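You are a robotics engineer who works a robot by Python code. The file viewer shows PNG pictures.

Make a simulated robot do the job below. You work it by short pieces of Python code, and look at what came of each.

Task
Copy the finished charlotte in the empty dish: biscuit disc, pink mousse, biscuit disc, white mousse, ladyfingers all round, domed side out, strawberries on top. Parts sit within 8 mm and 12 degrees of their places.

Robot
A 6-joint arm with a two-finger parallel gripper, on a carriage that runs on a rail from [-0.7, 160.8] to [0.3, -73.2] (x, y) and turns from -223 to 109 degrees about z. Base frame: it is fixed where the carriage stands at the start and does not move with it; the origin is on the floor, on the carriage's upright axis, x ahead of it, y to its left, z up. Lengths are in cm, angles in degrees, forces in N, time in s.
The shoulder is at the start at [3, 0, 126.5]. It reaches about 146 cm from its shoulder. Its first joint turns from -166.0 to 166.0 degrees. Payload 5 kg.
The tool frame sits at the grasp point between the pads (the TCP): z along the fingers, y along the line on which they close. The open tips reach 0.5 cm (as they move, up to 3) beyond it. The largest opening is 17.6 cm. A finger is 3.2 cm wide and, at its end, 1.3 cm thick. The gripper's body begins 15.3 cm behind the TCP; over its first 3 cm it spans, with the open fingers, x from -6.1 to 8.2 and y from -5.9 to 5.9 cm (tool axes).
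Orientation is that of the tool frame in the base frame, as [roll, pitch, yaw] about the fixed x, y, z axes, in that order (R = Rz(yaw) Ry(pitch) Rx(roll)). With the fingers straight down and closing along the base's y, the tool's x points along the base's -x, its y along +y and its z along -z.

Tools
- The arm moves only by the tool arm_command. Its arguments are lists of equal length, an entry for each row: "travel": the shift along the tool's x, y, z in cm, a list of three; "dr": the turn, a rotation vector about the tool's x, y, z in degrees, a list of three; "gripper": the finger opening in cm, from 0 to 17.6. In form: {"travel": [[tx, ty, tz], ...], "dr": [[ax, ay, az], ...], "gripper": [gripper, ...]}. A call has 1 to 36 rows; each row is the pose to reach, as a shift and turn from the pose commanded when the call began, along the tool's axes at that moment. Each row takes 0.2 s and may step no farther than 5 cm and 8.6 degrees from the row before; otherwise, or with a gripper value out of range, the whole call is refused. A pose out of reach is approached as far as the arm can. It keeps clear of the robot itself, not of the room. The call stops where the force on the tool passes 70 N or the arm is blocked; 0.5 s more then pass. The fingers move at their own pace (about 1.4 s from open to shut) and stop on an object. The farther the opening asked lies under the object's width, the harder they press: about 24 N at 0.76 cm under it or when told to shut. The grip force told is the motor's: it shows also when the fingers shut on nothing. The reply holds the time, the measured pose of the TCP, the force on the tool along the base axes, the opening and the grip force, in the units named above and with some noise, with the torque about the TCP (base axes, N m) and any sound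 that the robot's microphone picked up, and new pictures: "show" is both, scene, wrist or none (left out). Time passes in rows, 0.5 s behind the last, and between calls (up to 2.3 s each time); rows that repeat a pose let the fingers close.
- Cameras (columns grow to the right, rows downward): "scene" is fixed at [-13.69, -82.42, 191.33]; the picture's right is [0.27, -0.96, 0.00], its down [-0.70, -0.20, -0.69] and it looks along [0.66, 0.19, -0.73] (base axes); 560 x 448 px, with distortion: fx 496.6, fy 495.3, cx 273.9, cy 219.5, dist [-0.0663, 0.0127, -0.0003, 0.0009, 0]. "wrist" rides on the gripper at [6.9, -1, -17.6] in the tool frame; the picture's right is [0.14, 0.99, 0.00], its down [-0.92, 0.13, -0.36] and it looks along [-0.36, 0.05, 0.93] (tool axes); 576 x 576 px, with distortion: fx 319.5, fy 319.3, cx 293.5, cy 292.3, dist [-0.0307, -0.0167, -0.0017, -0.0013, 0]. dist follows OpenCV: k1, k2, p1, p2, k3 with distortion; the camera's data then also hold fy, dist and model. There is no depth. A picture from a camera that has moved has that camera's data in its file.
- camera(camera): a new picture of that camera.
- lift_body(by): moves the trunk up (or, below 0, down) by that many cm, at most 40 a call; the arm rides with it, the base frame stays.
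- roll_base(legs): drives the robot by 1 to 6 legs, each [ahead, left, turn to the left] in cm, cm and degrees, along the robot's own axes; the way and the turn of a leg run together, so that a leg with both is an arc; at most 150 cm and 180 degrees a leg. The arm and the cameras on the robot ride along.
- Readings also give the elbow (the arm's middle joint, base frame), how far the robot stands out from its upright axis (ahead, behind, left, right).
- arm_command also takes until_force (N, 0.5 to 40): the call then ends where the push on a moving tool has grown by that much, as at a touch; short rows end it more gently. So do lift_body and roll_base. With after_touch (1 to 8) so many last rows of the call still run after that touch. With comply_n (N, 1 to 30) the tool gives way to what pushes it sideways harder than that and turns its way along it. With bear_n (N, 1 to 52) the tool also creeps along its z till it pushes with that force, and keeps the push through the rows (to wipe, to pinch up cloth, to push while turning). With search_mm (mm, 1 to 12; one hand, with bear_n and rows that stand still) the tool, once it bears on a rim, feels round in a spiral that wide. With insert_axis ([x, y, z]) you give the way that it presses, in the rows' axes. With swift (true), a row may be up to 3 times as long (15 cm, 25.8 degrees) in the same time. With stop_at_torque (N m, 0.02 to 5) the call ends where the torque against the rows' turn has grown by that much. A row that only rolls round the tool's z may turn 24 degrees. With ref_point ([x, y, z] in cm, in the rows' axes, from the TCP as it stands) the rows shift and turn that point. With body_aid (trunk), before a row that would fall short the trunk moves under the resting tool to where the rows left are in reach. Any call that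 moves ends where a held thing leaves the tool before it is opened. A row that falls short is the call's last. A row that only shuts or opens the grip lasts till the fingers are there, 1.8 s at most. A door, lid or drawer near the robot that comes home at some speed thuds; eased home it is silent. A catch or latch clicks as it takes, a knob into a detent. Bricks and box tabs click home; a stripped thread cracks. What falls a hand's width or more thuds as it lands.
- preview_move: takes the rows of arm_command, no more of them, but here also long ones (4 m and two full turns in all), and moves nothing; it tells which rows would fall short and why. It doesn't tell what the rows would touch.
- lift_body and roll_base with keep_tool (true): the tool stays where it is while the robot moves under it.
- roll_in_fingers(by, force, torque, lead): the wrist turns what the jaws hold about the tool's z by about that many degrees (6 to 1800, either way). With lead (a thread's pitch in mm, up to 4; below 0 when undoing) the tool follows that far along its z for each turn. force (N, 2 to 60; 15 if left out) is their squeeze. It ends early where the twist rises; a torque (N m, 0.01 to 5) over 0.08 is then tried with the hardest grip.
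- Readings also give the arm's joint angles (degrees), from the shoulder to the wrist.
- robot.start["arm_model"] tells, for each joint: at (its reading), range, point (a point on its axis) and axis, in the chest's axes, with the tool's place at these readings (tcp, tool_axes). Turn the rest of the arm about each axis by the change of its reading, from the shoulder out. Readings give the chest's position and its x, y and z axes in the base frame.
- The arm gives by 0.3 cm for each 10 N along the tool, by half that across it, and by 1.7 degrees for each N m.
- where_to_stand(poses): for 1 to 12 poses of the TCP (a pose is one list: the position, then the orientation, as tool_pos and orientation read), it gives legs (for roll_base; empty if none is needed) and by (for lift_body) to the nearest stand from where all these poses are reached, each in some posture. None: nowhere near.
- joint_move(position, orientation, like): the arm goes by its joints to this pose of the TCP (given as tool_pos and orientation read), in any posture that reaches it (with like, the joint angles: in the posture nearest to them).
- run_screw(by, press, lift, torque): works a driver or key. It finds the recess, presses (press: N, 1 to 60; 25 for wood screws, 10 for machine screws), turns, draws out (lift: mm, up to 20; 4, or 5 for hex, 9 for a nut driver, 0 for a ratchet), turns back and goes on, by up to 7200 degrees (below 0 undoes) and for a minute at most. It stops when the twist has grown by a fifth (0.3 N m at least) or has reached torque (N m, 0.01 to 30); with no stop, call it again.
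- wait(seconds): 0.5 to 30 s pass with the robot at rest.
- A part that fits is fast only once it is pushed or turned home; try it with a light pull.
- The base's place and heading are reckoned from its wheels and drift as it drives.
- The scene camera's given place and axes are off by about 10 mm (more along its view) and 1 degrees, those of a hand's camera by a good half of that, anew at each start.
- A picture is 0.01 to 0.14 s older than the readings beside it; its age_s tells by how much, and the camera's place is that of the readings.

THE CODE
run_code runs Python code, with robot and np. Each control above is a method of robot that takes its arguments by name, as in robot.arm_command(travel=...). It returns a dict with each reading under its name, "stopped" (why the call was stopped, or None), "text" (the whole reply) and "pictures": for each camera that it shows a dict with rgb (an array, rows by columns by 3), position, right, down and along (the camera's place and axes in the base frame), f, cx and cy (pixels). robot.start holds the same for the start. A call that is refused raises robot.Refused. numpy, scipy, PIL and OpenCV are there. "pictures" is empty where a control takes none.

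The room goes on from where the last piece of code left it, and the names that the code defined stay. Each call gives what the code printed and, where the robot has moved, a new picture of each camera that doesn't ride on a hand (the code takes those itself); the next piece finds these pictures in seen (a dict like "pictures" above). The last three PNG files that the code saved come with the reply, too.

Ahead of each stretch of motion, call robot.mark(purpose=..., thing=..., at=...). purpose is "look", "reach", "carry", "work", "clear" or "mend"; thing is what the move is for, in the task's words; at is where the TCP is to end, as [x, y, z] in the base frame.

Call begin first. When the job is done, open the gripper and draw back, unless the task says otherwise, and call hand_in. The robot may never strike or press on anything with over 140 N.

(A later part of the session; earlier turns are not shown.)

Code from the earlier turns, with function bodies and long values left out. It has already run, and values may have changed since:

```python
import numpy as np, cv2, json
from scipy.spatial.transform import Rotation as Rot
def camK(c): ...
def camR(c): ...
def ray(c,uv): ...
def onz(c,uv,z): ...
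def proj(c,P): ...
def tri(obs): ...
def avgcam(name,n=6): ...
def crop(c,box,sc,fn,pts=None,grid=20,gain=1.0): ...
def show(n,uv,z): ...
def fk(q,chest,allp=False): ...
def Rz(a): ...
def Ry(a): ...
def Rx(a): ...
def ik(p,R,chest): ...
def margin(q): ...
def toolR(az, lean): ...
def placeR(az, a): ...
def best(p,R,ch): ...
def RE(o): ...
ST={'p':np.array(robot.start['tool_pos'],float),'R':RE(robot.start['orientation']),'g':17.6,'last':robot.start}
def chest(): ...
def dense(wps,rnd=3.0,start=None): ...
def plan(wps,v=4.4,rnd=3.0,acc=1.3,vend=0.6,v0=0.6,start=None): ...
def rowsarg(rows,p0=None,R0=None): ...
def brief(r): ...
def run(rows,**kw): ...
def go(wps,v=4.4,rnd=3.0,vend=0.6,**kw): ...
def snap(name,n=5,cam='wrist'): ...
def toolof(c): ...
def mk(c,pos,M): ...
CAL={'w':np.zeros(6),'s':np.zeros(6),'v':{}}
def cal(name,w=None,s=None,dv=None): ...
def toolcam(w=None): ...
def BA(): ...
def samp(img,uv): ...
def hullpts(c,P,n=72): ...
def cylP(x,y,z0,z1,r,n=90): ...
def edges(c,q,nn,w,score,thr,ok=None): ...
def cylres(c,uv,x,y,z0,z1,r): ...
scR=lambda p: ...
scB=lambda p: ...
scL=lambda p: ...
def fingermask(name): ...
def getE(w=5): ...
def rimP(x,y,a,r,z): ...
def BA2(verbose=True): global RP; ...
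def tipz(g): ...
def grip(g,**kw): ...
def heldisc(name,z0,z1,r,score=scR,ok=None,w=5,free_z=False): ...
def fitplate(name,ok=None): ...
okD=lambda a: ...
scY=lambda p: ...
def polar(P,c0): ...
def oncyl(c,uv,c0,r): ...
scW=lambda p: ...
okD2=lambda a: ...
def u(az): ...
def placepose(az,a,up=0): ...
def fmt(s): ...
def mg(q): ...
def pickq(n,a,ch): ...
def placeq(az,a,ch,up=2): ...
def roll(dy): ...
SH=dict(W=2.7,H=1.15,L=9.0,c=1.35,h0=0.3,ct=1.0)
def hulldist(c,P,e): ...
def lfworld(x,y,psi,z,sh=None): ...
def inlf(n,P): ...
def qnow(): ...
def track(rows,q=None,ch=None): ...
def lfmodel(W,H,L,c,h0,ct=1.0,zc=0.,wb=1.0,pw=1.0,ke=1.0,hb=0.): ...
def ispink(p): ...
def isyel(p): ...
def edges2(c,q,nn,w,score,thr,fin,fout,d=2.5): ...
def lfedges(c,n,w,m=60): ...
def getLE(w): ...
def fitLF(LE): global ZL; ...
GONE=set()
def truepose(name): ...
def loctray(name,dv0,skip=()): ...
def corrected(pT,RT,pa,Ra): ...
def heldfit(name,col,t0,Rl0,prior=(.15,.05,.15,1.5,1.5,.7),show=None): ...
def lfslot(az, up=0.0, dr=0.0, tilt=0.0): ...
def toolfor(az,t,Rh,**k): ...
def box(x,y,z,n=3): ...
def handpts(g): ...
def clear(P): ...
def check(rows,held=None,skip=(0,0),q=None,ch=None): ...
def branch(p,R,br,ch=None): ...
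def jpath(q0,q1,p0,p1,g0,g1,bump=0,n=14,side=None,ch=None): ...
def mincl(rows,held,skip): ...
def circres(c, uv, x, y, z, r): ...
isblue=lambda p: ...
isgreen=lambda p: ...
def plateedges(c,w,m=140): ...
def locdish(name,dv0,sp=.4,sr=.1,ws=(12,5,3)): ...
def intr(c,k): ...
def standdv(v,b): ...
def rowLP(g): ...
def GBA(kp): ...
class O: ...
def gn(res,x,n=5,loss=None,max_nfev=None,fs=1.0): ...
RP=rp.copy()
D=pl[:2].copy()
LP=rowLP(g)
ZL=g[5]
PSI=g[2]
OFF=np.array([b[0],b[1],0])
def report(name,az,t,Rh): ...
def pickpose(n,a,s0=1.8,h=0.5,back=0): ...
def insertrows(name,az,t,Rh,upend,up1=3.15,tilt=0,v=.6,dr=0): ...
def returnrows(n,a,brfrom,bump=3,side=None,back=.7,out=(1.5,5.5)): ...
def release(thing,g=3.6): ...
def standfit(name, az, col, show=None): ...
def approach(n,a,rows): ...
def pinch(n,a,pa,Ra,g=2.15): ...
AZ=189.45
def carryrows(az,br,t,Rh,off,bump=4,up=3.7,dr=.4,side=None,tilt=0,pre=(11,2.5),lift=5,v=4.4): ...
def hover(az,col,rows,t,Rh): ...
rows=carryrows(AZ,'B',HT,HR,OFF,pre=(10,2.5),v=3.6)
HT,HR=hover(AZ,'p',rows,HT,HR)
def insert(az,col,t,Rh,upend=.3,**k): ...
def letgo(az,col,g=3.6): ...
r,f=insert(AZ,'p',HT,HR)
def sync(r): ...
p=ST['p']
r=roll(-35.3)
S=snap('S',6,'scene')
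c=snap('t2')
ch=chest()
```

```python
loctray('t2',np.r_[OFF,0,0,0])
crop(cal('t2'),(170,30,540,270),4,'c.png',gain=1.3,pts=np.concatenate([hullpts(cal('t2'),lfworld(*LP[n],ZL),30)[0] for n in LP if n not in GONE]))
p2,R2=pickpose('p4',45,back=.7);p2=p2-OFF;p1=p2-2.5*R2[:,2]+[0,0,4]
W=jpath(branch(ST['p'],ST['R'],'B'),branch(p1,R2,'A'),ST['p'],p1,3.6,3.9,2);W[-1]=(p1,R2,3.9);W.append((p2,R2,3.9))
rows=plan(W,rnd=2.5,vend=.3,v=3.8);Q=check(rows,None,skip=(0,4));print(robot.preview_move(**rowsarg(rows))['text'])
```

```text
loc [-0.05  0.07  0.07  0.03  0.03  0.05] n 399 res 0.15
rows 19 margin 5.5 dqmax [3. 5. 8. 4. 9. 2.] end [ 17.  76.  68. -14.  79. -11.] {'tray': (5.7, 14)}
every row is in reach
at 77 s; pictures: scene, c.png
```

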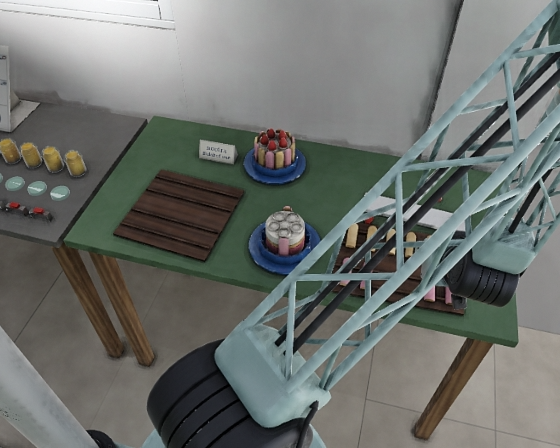

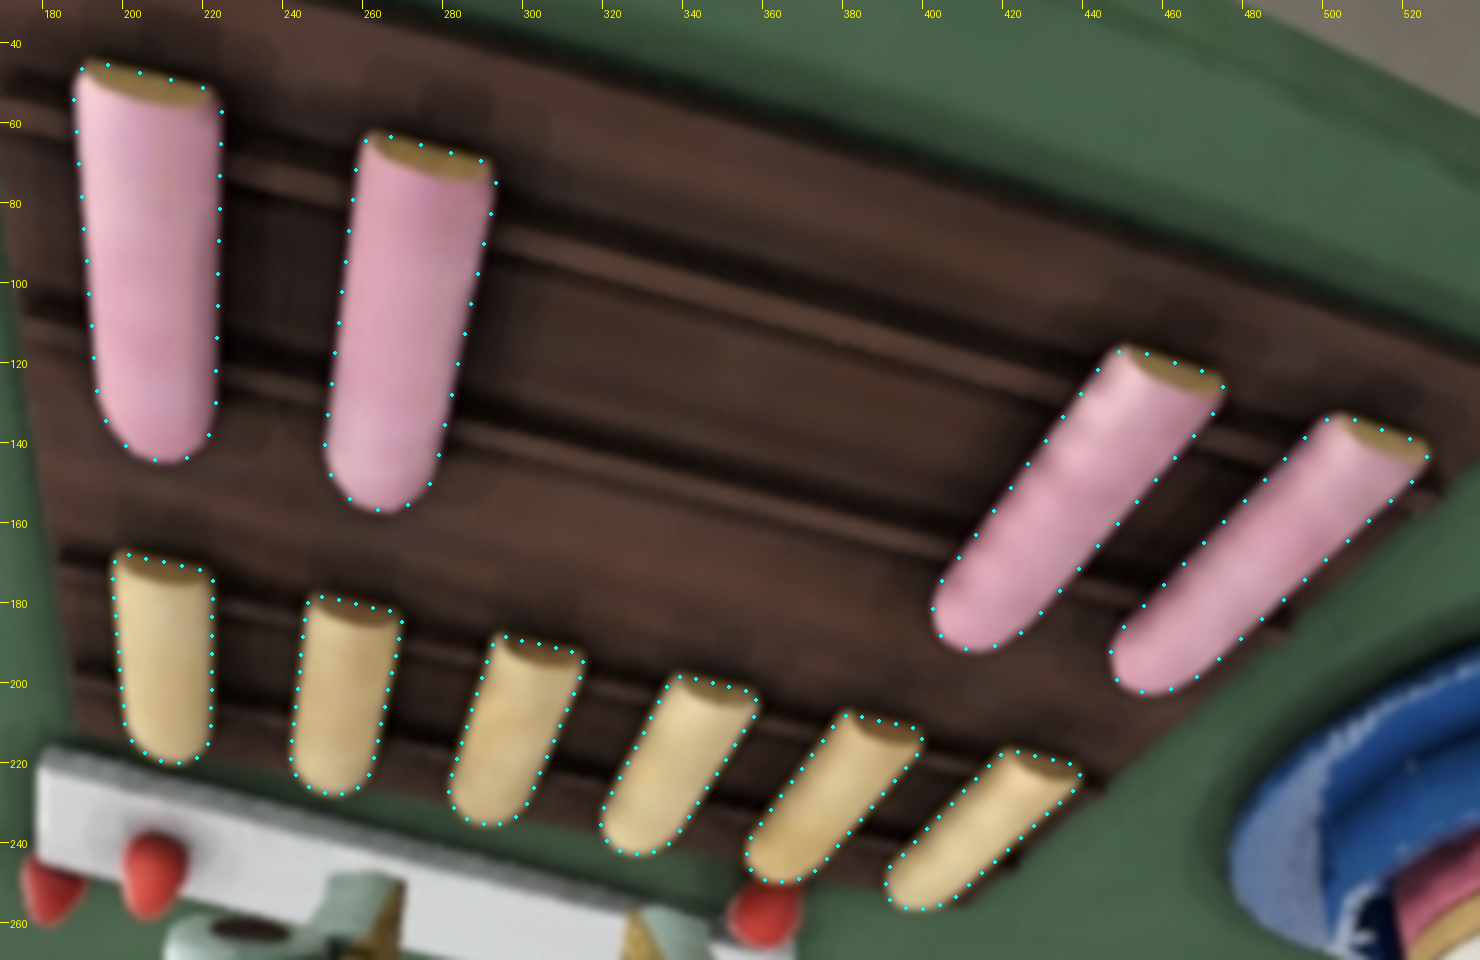

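```python
def corrected(pT,RT,pa,Ra,k=.65,kr=.5):
    e=pa-ST['p'];er=Rot.from_matrix(Ra@ST['R'].T).as_rotvec();return pT-(OFF+k*(e-OFF)),Rot.from_rotvec(-kr*er).as_matrix()@RT
def bestcarry(az,br,t,Rh,v=4.4,need=2.2,**kw):
    for bump,pre in[(2,(10.5,2.5)),(3,(11,2.5)),(4,(11.5,2.5)),(5,(12,2.5)),(6,(12.5,2.5)),(7,(13,2.))]:
        rows=carryrows(az,br,t,Rh,OFF,bump=bump,pre=pre,v=v,**kw)
        # leave out the last rows, which come down to the slot
        zt=rows[-1][0][2];n=0
        while rows[-1-n][0][2]<zt+pre[0]-3.7-1.2: n+=1
        m=mincl(rows,(t,Rh),(3,n))
        if m>=need: break
    print('bump',bump,pre,'clear',round(m,1));Q=check(rows,(t,Rh),skip=(3,n));tx=robot.preview_move(**rowsarg(rows))['text'];print(tx);assert tx.startswith('every row') and m>1.2
    return rows
pa,Ra=approach('p4',45,rows)
HT,HR=pinch('p4',45,pa,Ra);print(HT)
AZ=309.45;rows=bestcarry(AZ,'A',HT,HR)
HT,HR=hover(AZ,'p',rows,HT,HR)
```

```text
t 81.7 pos [70.85, -101.1, 88.43] ori [179.9, -45.1, -177.2] F [0.0, 0.8, -0.1] M [0.03, 0.04, -0.02] grip 3.85 0.3 q [17.1, 75.9, 0.0, 68.5, -14.0, 79.3, -11.6] chest [0.25, -72.26, 135.96]  
  >> joints allow a turn about the tool's z of: [180.0, -160.0]
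   err [ 0.05 -0.1   0.05] [0.07 0.1  0.17]
loc [-0.14  0.   -0.09  0.03  0.03  0.01] n 190 res 0.11
off [-0.04  0.04 -0.16] [0.14 0.14 0.24]
t 83.0 pos [70.19, -101.06, 88.04] ori [180.0, -45.1, -177.4] F [1.3, -0.5, 2.7] M [-0.05, 0.04, -0.06] grip 2.59 11.8 q [17.2, 75.8, 0.0, 69.3, -13.9, 78.6, -11.3] chest [0.21, -72.26, 135.96]  
  >> joints allow a turn about the tool's z of: [180.0, -160.0]
   err [-0.14 -0.01  0.05] [0.07 0.17 0.16]
loc [ 0.08  0.07 -0.08  0.07  0.04 -0.09] n 161 res 0.14
off [-0.06  0.09  0.04] [ 0.07  0.14 -0.19]
held [-0.05  0.11  0.01 -0.42  0.13  0.7 ] 55 0.12
[-1.91999193 -0.02946722  1.38270535]
bump 4 (11.5, 2.5) clear 3.5
rows 25 margin 14.0 dqmax [1. 2. 1. 2. 2. 8.] end [   9.   65.   84.   29.   71. -158.] {'cake': (3.5, 20), 'tray': (5.3, 3)}
every row is in reach
t 88.5 pos [75.71, -68.0, 97.28] ori [178.7, 45.1, -50.9] F [-0.4, -0.7, -0.4] M [0.02, -0.05, -0.04] grip 2.59 11.9 q [9.0, 65.5, 0.0, 83.7, 29.0, 70.8, -158.2] chest [0.22, -72.25, 135.96]  
  >> joints allow a turn about the tool's z of: [330.0, -10.0]
   err [-0.12  0.02 -0.06] [0.06 0.1  0.07]
dish h [ 0.12 -0.01 -0.01 -0.02  0.04 -0.  ] 93 0.26
held [-0.04  0.05 -0.01 -0.07 -0.36  0.16] 40 0.14
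foot r,t,up [ 5.61 -0.26  3.63] top [ 5.68 -0.26 12.63] twist -0.0
at 88 s; pictures: scene, k.png, a.png
```

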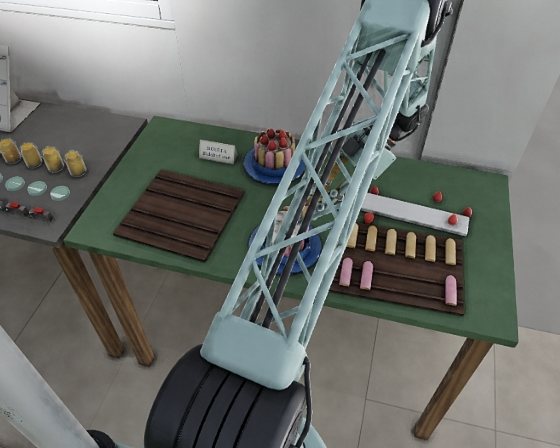

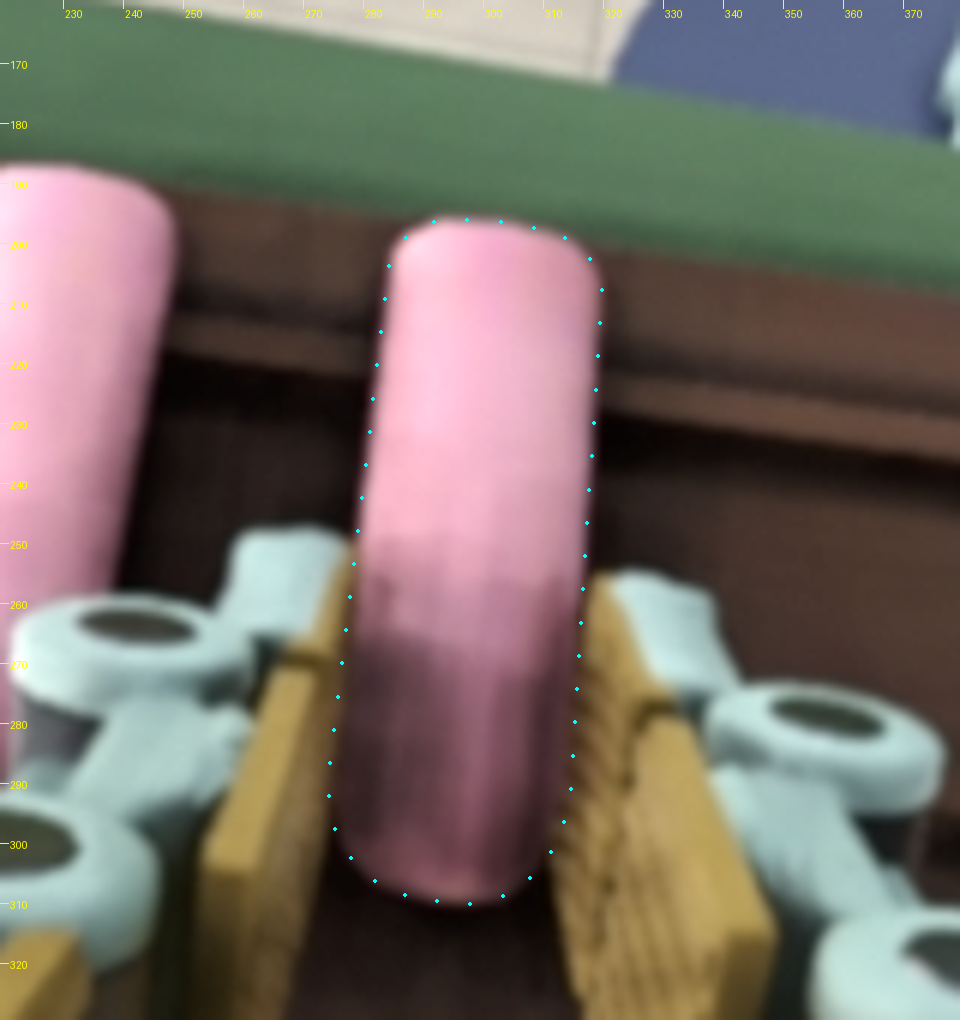

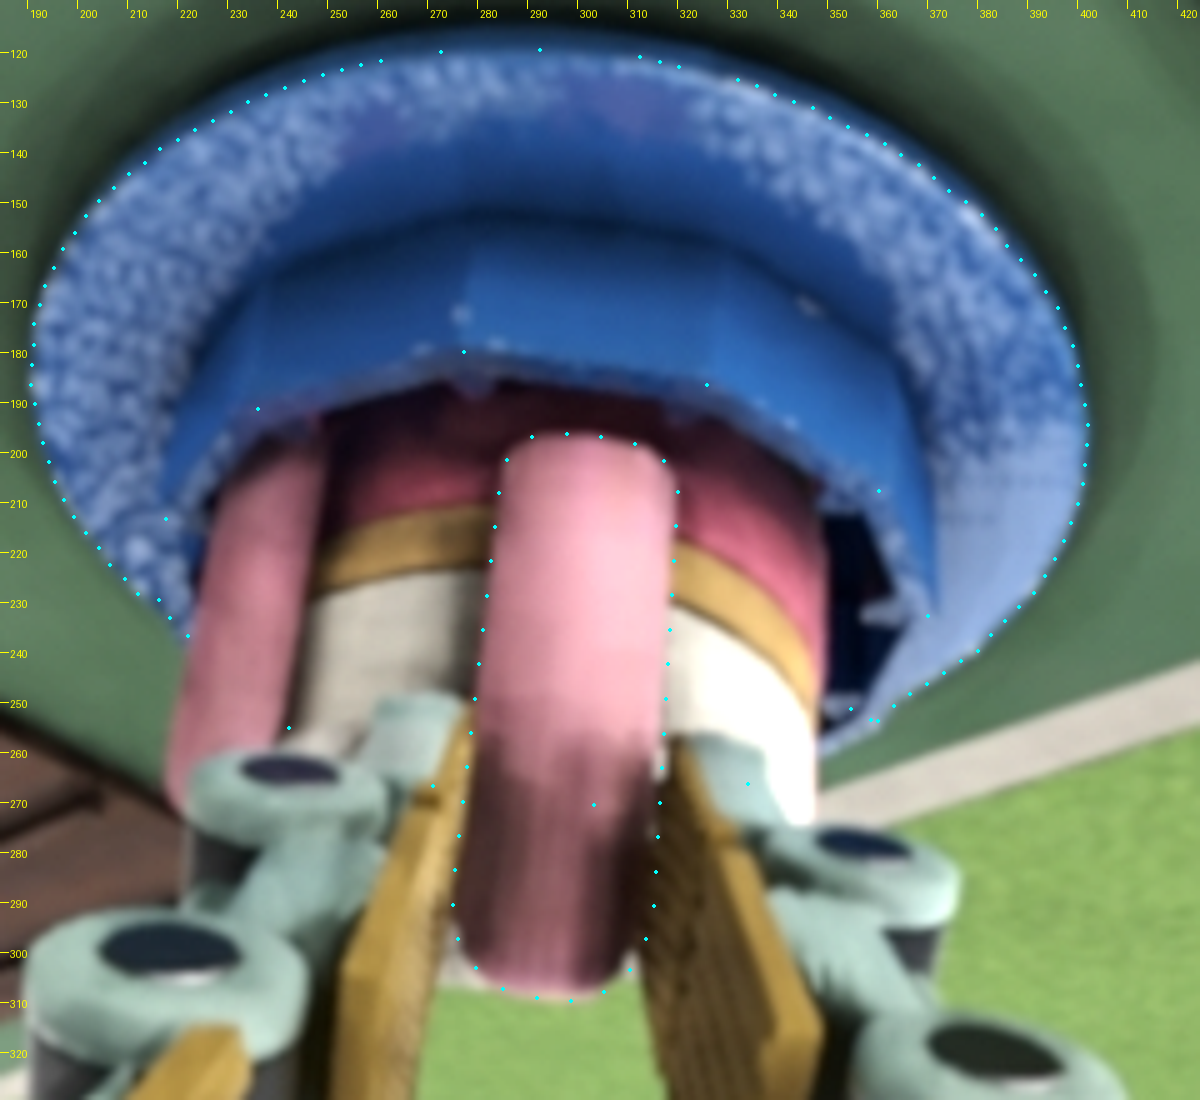

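```python
corrected.__defaults__=(.85,.5)
r,f=insert(AZ,'p',HT,HR)
if not r['stopped'] and abs(f[0]-5.42)<.3 and abs(f[1])<.13: letgo(AZ,'p')
```

```text
t 90.3 pos [75.79, -67.76, 94.04] ori [178.5, 44.7, -51.1] F [1.4, -0.6, 2.4] M [0.06, -0.02, 0.01] grip 2.59 11.2 q [8.6, 67.7, 0.0, 82.8, 29.3, 69.1, -158.5] chest [0.21, -72.26, 135.96]  
  >> joints allow a turn about the tool's z of: [330.0, -10.0]
   err [-0.05 -0.1   0.02] [ 0.03  0.15 -0.04]
dish h2 [ 0.04 -0.09  0.06 -0.05  0.05  0.  ] 70 0.24
foot r,t,up [ 5.46 -0.02  0.36] top [5.46 0.01 9.36] twist -0.1
t 91.1 pos [75.8, -67.75, 94.03] ori [178.5, 44.7, -51.0] F [-0.4, -0.5, 0.4] M [0.01, 0.02, 0.02] grip 3.66 0.1 q [8.6, 67.8, 0.0, 82.8, 29.3, 69.2, -158.5] chest [0.22, -72.26, 135.96]  
  >> mean force: [0.29, -0.57, 0.52]
  >> joints allow a turn about the tool's z of: [330.0, -10.0]
   err [-0.04 -0.09  0.01] [0.03 0.15 0.06]
dish h3 [ 0.05 -0.09  0.07 -0.06  0.03  0.  ] 68 0.22
at 91 s; pictures: scene, a.png, b.png
```

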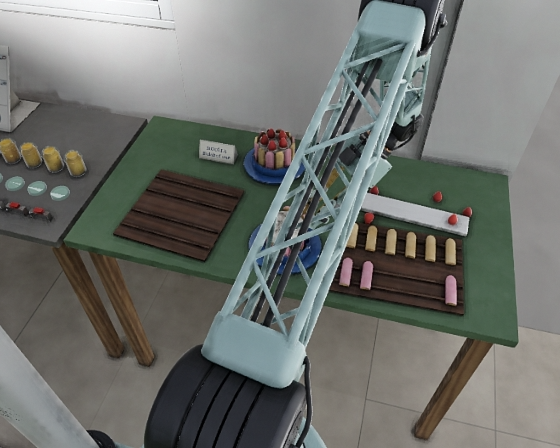

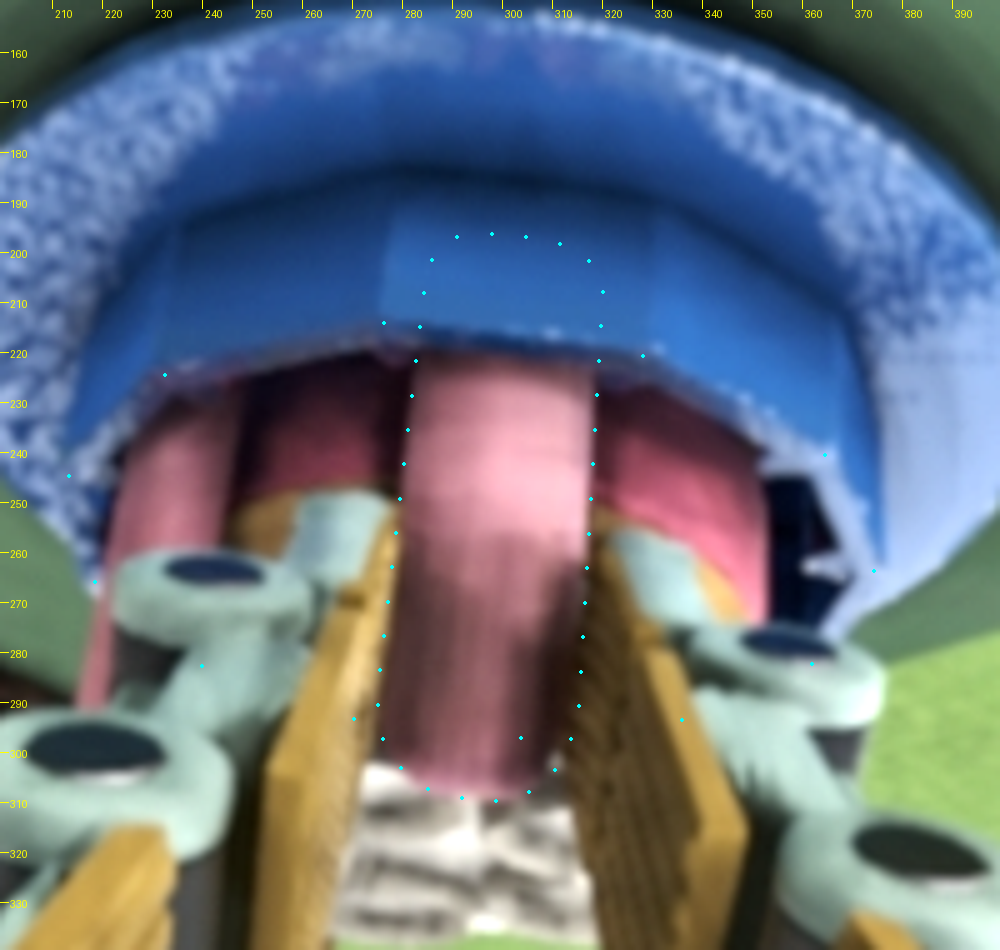

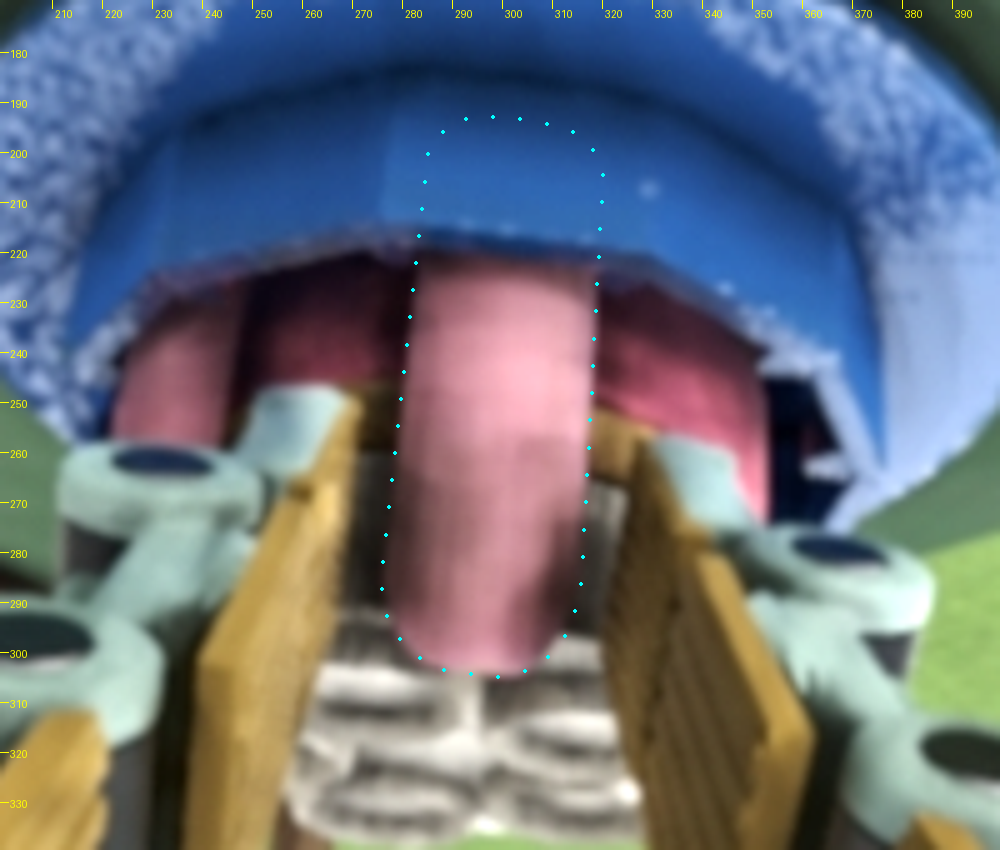

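```python
pickpose.__defaults__=(1.75,.5,0)
def bestreturn(n,a,br,v=4.4):
    for bump in(1,2,3,4,5,6,8):
        R0=ST['R'];o=-R0[:,2].copy();o[2]=0;o/=np.linalg.norm(o);p0=ST['p']+1.5*o+[0,0,5]
        p2,R2=pickpose(n,a,back=.7);p2=p2-OFF;p1=p2-2.5*R2[:,2]+[0,0,4]
        W=[(p0,R0,3.9)]+jpath(branch(p0,R0,br),branch(p1,R2,'A'),p0,p1,3.9,3.9,bump);W[-1]=(p1,R2,3.9);W.append((p2,R2,3.9))
        rows=plan(W,rnd=2.5,vend=.3,v=v);m=mincl(rows,None,(3,4))
        if m>=2.2: break
    print('bump',bump,'clear',round(m,1));Q=check(rows,None,skip=(3,4));tx=robot.preview_move(**rowsarg(rows))['text'];print(tx);assert tx.startswith('every row') and m>1.2
    return rows
rows=bestreturn('p5',45,'A')
pa,Ra=approach('p5',45,rows)
HT,HR=pinch('p5',45,pa,Ra);print(HT)
AZ=249.45;rows=bestcarry(AZ,'B',HT,HR,v=3.8);print(track(rows).round().astype(int).tolist())
```

```text
bump 1 clear 3.7
rows 24 margin 13.8 dqmax [1. 2. 1. 2. 2. 8.] end [ 20.  77.  64. -16.  82. -14.] {'cake': (3.7, 3), 'tray': (4.7, 19)}
every row is in reach
t 96.5 pos [71.0, -106.51, 88.42] ori [-180.0, -45.1, -177.4] F [0.5, -0.6, 0.5] M [-0.01, 0.01, 0.01] grip 3.84 0.1 q [20.1, 77.3, 0.0, 64.3, -16.0, 81.6, -13.9] chest [0.23, -72.26, 135.96]  
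  >> joints allow a turn about the tool's z of: [180.0, -150.0]
   err [-0.09 -0.13  0.04] [-0.    0.1   0.05]
loc [ 0.05  0.09 -0.01  0.04  0.01 -0.05] n 105 res 0.11
off [-0.13  0.09 -0.13] [-0.02  0.27  0.02]
t 97.9 pos [70.59, -106.5, 88.03] ori [-180.0, -45.1, -177.4] F [-0.3, 0.9, 0.7] M [0.03, 0.0, 0.03] grip 2.6 11.1 q [20.2, 77.4, 0.0, 64.7, -16.0, 81.1, -13.9] chest [0.22, -72.26, 135.96]  
  >> joints allow a turn about the tool's z of: [180.0, -150.0]
   err [-0.12 -0.02  0.03] [-0.01  0.23  0.05]
loc [ 0.14  0.1  -0.02  0.02  0.04 -0.02] n 58 res 0.09
off [ 0.08 -0.    0.03] [-0.04  0.17  0.03]
held [ 0.    0.    0.02 -0.23  0.18  0.19] 56 0.1
[-1.8198244  -0.0479253   1.46569347]
bump 4 (11.5, 2.5) clear 3.9
rows 25 margin 16.4 dqmax [ 2.  4.  6. 37.  7. 34.] end [ 19.  56. 125. -87. -45.  -2.] {'cake': (3.9, 20), 'tray': (5.4, 3)}
every row is in reach
[[20, 76, 65, -16, 81, -14], [20, 74, 67, -16, 82, -14], [18, 71, 73, -19, 77, -14], [16, 67, 79, -22, 71, -13], [13, 64, 85, -26, 65, -12], [11, 61, 91, -30, 59, -11], [10, 58, 97, -34, 53, -10], [8, 55, 102, -37, 47, -9], [7, 52, 107, -41, 41, -8], [7, 50, 112, -45, 34, -7], [6, 47, 116, -49, 28, -6], [7, 45, 120, -53, 21, -5], [7, 43, 123, -57, 14, -4], [9, 41, 126, -61, 7, -3], [10, 41, 128, -98, 0, 30], [12, 40, 129, -72, -7, 1], [14, 41, 130, -76, -14, 2], [15, 41, 131, -80, -21, 2], [17, 43, 130, -84, -27, 3], [19, 45, 130, -88, -34, 4], [20, 47, 129, -92, -40, 5], [20, 50, 127, -93, -45, 4], [20, 53, 126, -90, -45, 1], [19, 55, 126, -88, -45, -1], [19, 56, 125, -87, -45, -2]]
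at 98 s; pictures: scene, k.png
```

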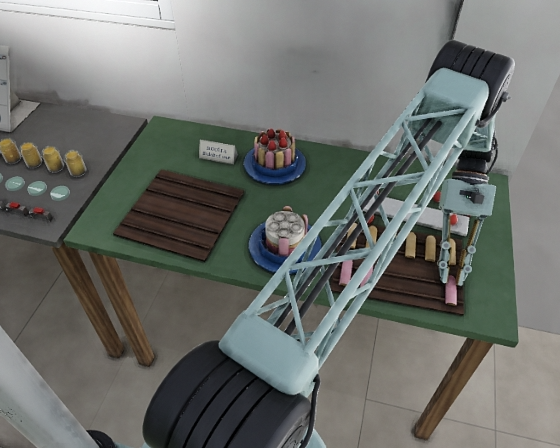

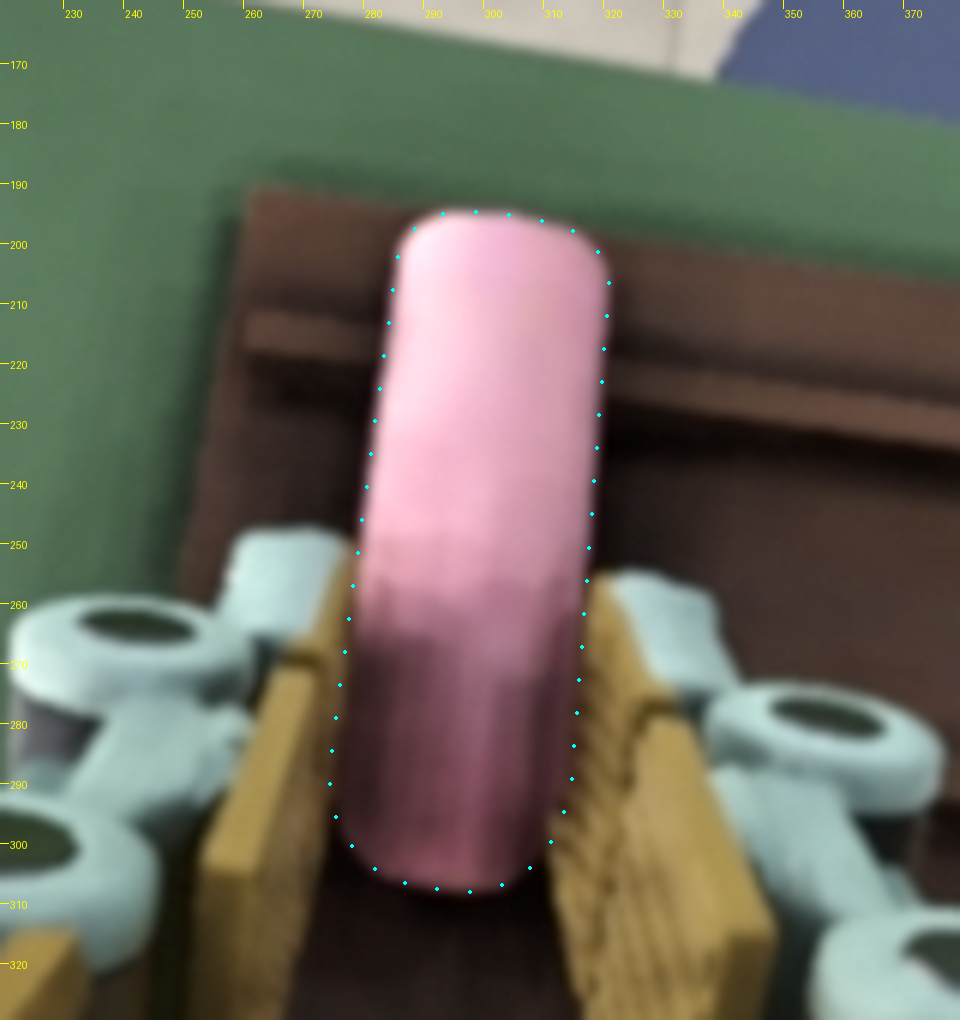

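```python
import io,contextlib
def smooth(fn,*a,**k):
    best=None
    for v in(3.8,3.95,3.65,3.5,4.1):
        buf=io.StringIO()
        try:
            with contextlib.redirect_stdout(buf): rows=fn(*a,v=v,**k)
        except AssertionError: print(v,buf.getvalue());continue
        m=np.abs(track(rows)[:,4]).min()
        if best is None or m>best[0]: best=(m,rows,buf.getvalue())
        if m>2.3: break
    print(best[2],'min q5',round(best[0],1));return best[1]
rows=smooth(bestcarry,AZ,'B',HT,HR)
HT,HR=hover(AZ,'p',rows,HT,HR)
```

```text
bump 4 (11.5, 2.5) clear 3.8
rows 26 margin 16.4 dqmax [2. 4. 6. 9. 7. 6.] end [ 19.  56. 125. -87. -45.  -2.] {'cake': (3.8, 21), 'tray': (5.3, 3)}
every row is in reach
 min q5 2.7
t 103.8 pos [67.68, -69.34, 97.5] ori [179.5, 45.0, -110.7] F [-0.4, 0.0, -1.0] M [-0.02, -0.01, -0.05] grip 2.6 11.9 q [19.0, 56.4, 0.0, 125.5, -86.9, -45.0, -2.2] chest [0.22, -72.26, 135.96]  
  >> joints allow a turn about the tool's z of: [170.0, -170.0]
   err [-0.09 -0.01  0.03] [0.06 0.18 0.01]
dish h [ 0.01 -0.13 -0.   -0.05  0.16 -0.  ] 100 0.3
held [ 0.01  0.05 -0.03 -0.05  0.23  0.43] 53 0.2
foot r,t,up [ 5.88 -0.2   3.75] top [ 5.83 -0.2  12.75] twist -0.1
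at 104 s; pictures: scene, a.png
```

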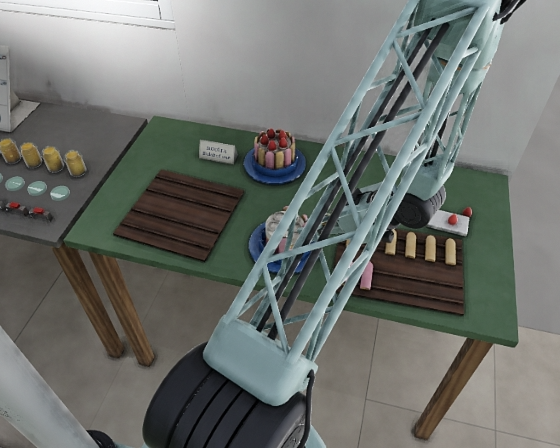

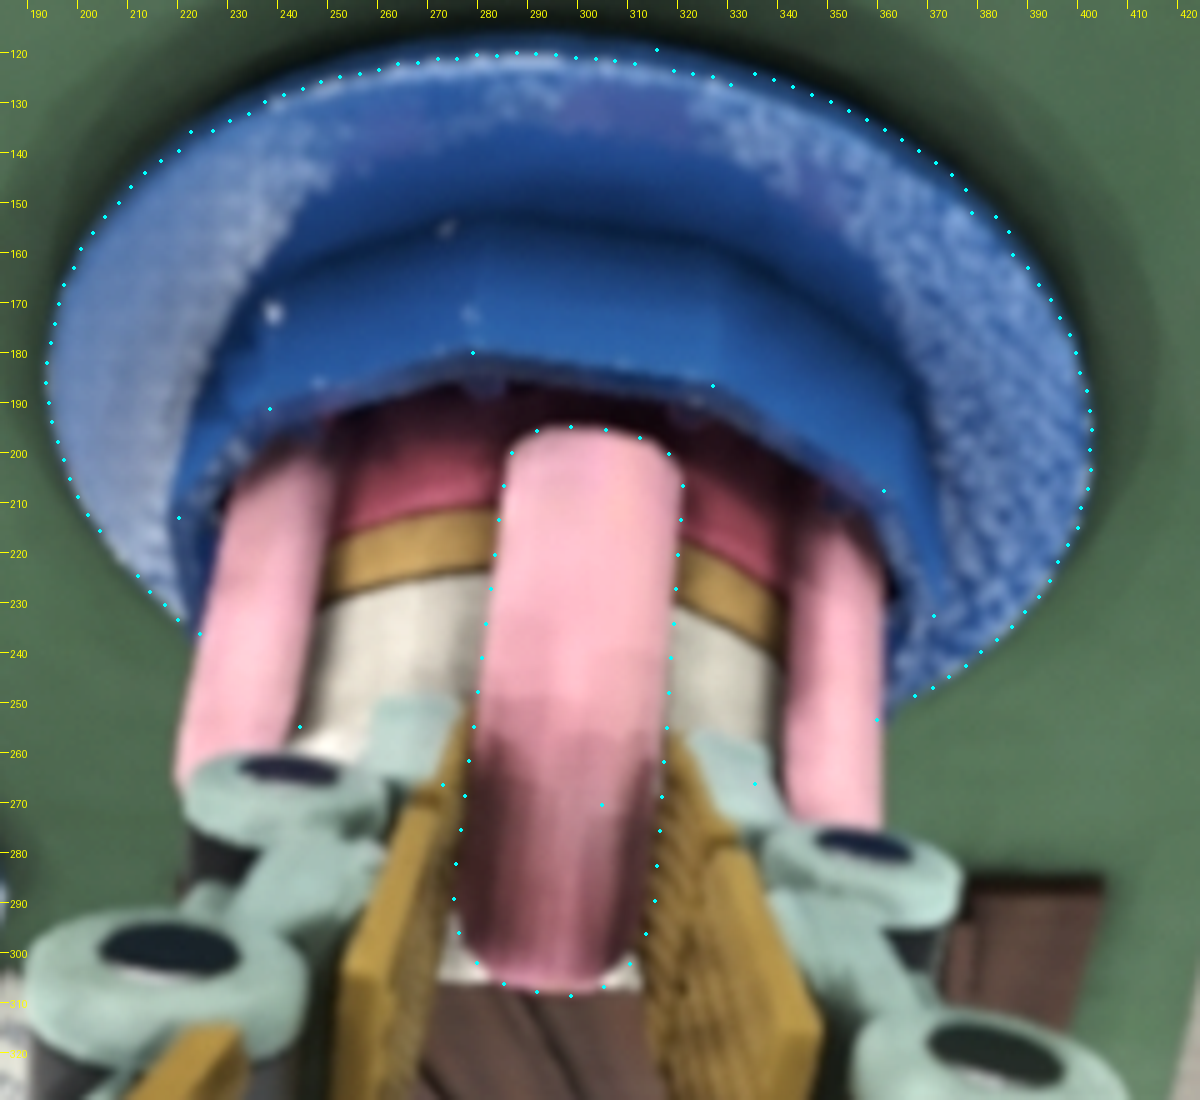

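```python
r,f=insert(AZ,'p',HT,HR,upend=.6)
if not r['stopped'] and abs(f[0]-5.42)<.3 and abs(f[1])<.13: letgo(AZ,'p')
```

```text
t 105.6 pos [68.02, -68.91, 94.31] ori [179.4, 45.0, -110.7] F [0.0, 0.5, 0.1] M [0.01, -0.01, 0.01] grip 2.6 10.8 q [18.6, 59.6, 0.0, 124.0, -85.0, -45.3, -4.5] chest [0.22, -72.25, 135.96]  
  >> joints allow a turn about the tool's z of: [170.0, -160.0]
   err [-0.06  0.1  -0.01] [-0.27  0.14  0.03]
dish h2 [-0.03  0.    0.05 -0.07  0.08  0.  ] 68 0.23
foot r,t,up [ 5.5  -0.03  0.49] top [ 5.46 -0.04  9.49] twist -0.0
t 106.2 pos [68.02, -68.91, 94.31] ori [179.5, 45.0, -110.6] F [-0.2, 0.1, 0.3] M [-0.01, -0.02, -0.02] grip 3.61 0.0 q [18.6, 59.6, 0.0, 124.0, -85.0, -45.3, -4.5] chest [0.21, -72.26, 135.96]  
  >> mean force: [0.1, -0.43, -0.29]
  >> joints allow a turn about the tool's z of: [170.0, -160.0]
   err [-0.06  0.1  -0.01] [-0.29  0.08  0.06]
dish h3 [-0.02  0.    0.04 -0.08  0.08  0.  ] 69 0.24
at 106 s; pictures: scene, a.png, b.png
```

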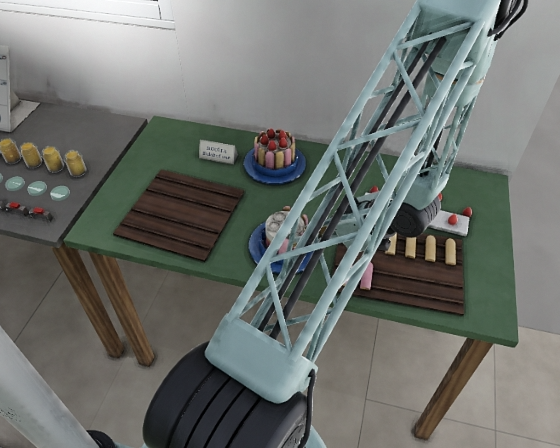

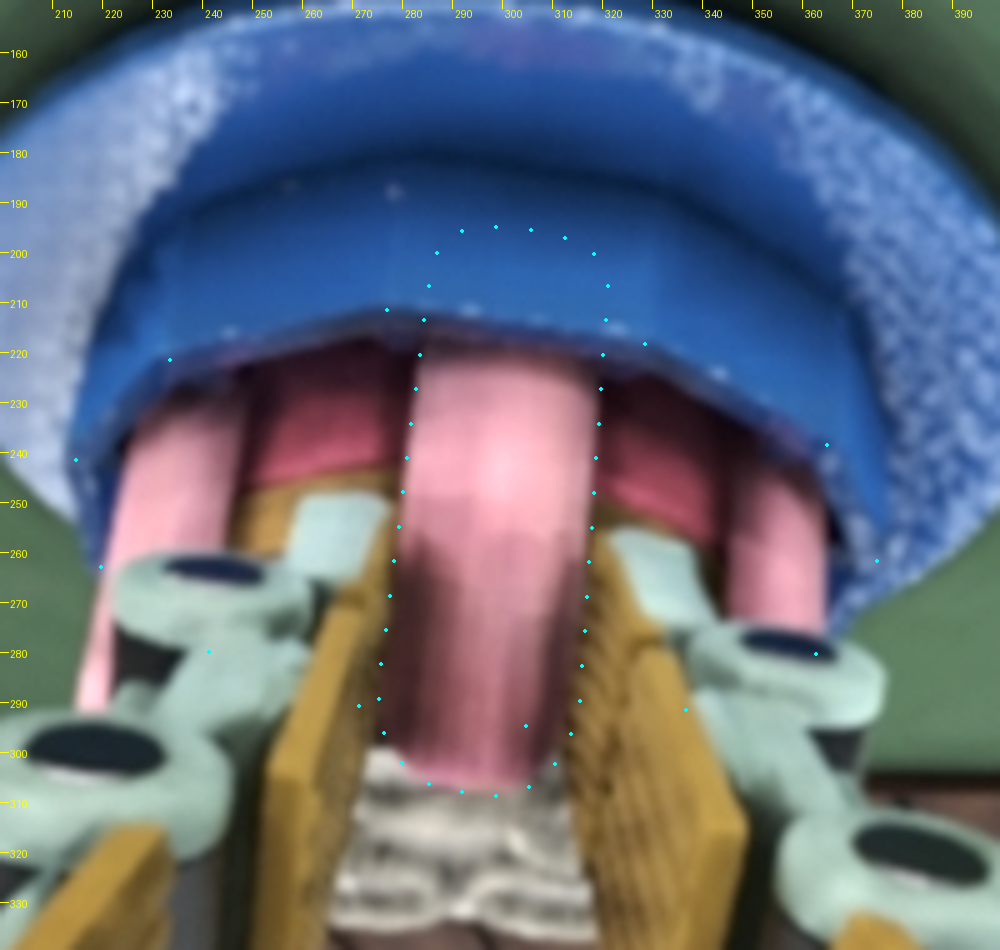

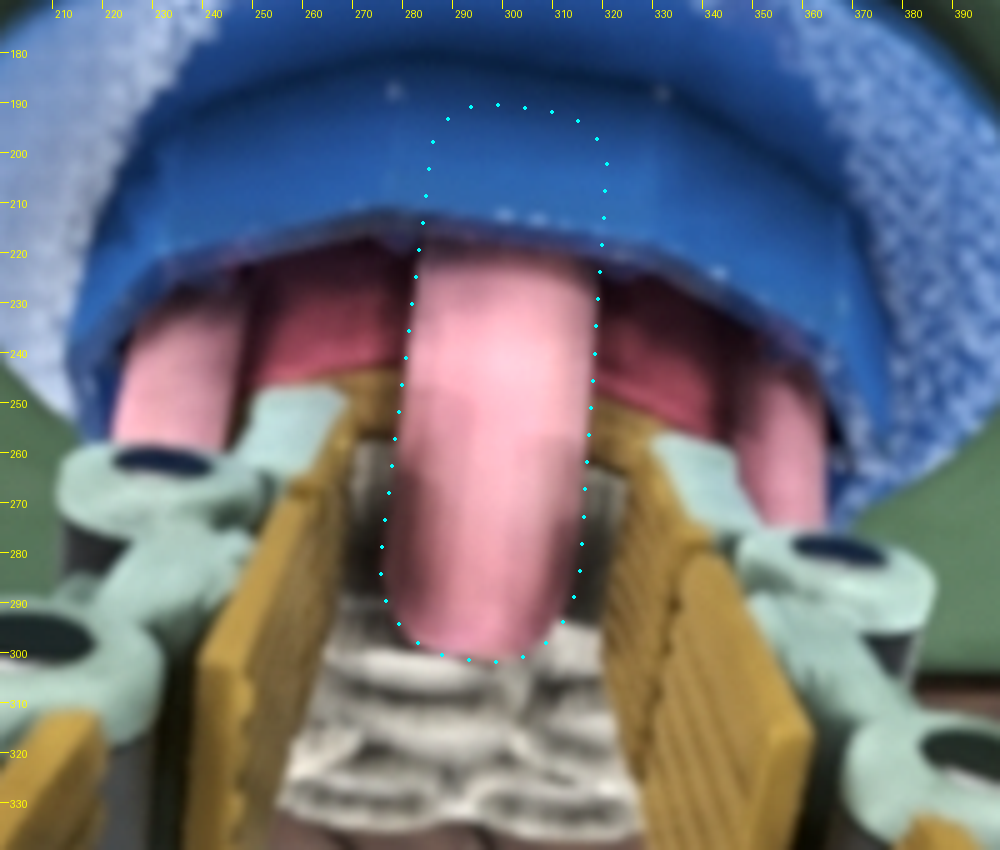

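```python
def isyel(p): return (p[0]>80)&(p[2]>p[0]*.42)&(p[2]<p[1]*.9)&(p[0]>p[1]*1.04)
def pinch(n,a,pa,Ra,g=2.15,**kw):
    p,R=corrected(*pickpose(n,a,**kw),pa,Ra);rows=plan([(p,R,3.4)],v=.5,vend=.25,v0=.4)+[(p,R,g)]
    r=run(rows);assert not r['stopped']
    c=snap('k');pa,Ra=loctray('k',CAL['v']['k'],skip=[n] if len(GONE)<8 else []);pT,RT=pickpose(n,a,**kw);print('off',(pa-pT).round(2),Rot.from_matrix(Ra@RT.T).as_rotvec(degrees=True).round(2))
    t0=Ra.T@(np.r_[LP[n][:2],ZL]-pa);GONE.add(n)
    return heldfit('k',n[0],t0,Ra.T@Rz(PSI),prior=(.08,.15,.05,1,.3,.7),show='k.png')
rows=smooth(bestreturn,'p1',45,'B')
pa,Ra=approach('p1',45,rows)
HT,HR=pinch('p1',45,pa,Ra);print(HT)
AZ=69.45;rows=bestcarry(AZ,'A',HT,HR)
HT,HR=hover(AZ,'p',rows,HT,HR)
```

```text
bump 1 clear 2.9
rows 23 margin 18.6 dqmax [3. 3. 5. 8. 8. 4.] end [ 7. 73. 76. -7. 75. -5.] {'cake': (2.9, 4), 'tray': (4.9, 18)}
every row is in reach
 min q5 2.9
t 111.2 pos [70.01, -84.74, 88.32] ori [179.8, -45.4, -177.0] F [0.0, 0.2, 0.4] M [-0.01, 0.0, 0.02] grip 3.94 0.1 q [7.4, 73.5, 0.0, 76.3, -7.3, 75.2, -5.3] chest [0.22, -72.26, 135.96]  
  >> joints allow a turn about the tool's z of: [170.0, -160.0]
   err [-0.12  0.1  -0.06] [0.12 0.41 0.3 ]
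loc [-0.    0.07 -0.07  0.03  0.03  0.04] n 102 res 0.11
off [-0.09  0.11 -0.2 ] [0.06 0.31 0.32]
t 112.6 pos [69.67, -84.9, 88.05] ori [179.8, -44.8, -177.3] F [0.0, 0.0, 0.7] M [0.0, 0.0, -0.01] grip 2.61 11.9 q [7.6, 73.3, 0.0, 77.2, -7.2, 74.1, -5.3] chest [0.2, -72.26, 135.96]  
  >> joints allow a turn about the tool's z of: [170.0, -160.0]
   err [-0.04  0.05 -0.  ] [ 0.18 -0.04  0.17]
loc [-0.03 -0.08 -0.    0.03  0.08  0.01] n 75 res 0.11
off [ 0.05 -0.03  0.07] [ 0.26 -0.16  0.06]
held [ 0.01 -0.   -0.02 -0.15 -0.1   0.04] 52 0.08
[-1.89052666 -0.04388172  1.49502659]
bump 5 (12, 2.5) clear 2.8
rows 24 margin 13.3 dqmax [2. 2. 1. 1. 2. 9.] end [-27.  65.  85. -31.  70. 159.] {'cake': (2.8, 19), 'tray': (5.8, 3)}
every row is in reach
t 117.8 pos [73.58, -53.93, 97.33] ori [-179.4, 45.0, 70.4] F [0.5, -0.5, -0.7] M [-0.03, -0.02, 0.0] grip 2.61 11.1 q [-27.0, 65.0, 0.0, 85.0, -30.7, 69.5, 158.3] chest [0.24, -72.25, 135.96]  
  >> joints allow a turn about the tool's z of: [10.0, -330.0]
   err [ 0.01  0.1  -0.11] [0.2  0.35 0.12]
dish h [-0.07  0.09  0.03  0.22  0.01 -0.  ] 97 0.25
held [ 0.03 -0.01 -0.06 -0.05 -1.87 -0.17] 11 0.29
foot r,t,up [5.49 0.04 3.72] top [ 5.730e+00 -1.000e-02  1.272e+01] twist 0.1
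at 118 s; pictures: scene, k.png, a.png
```

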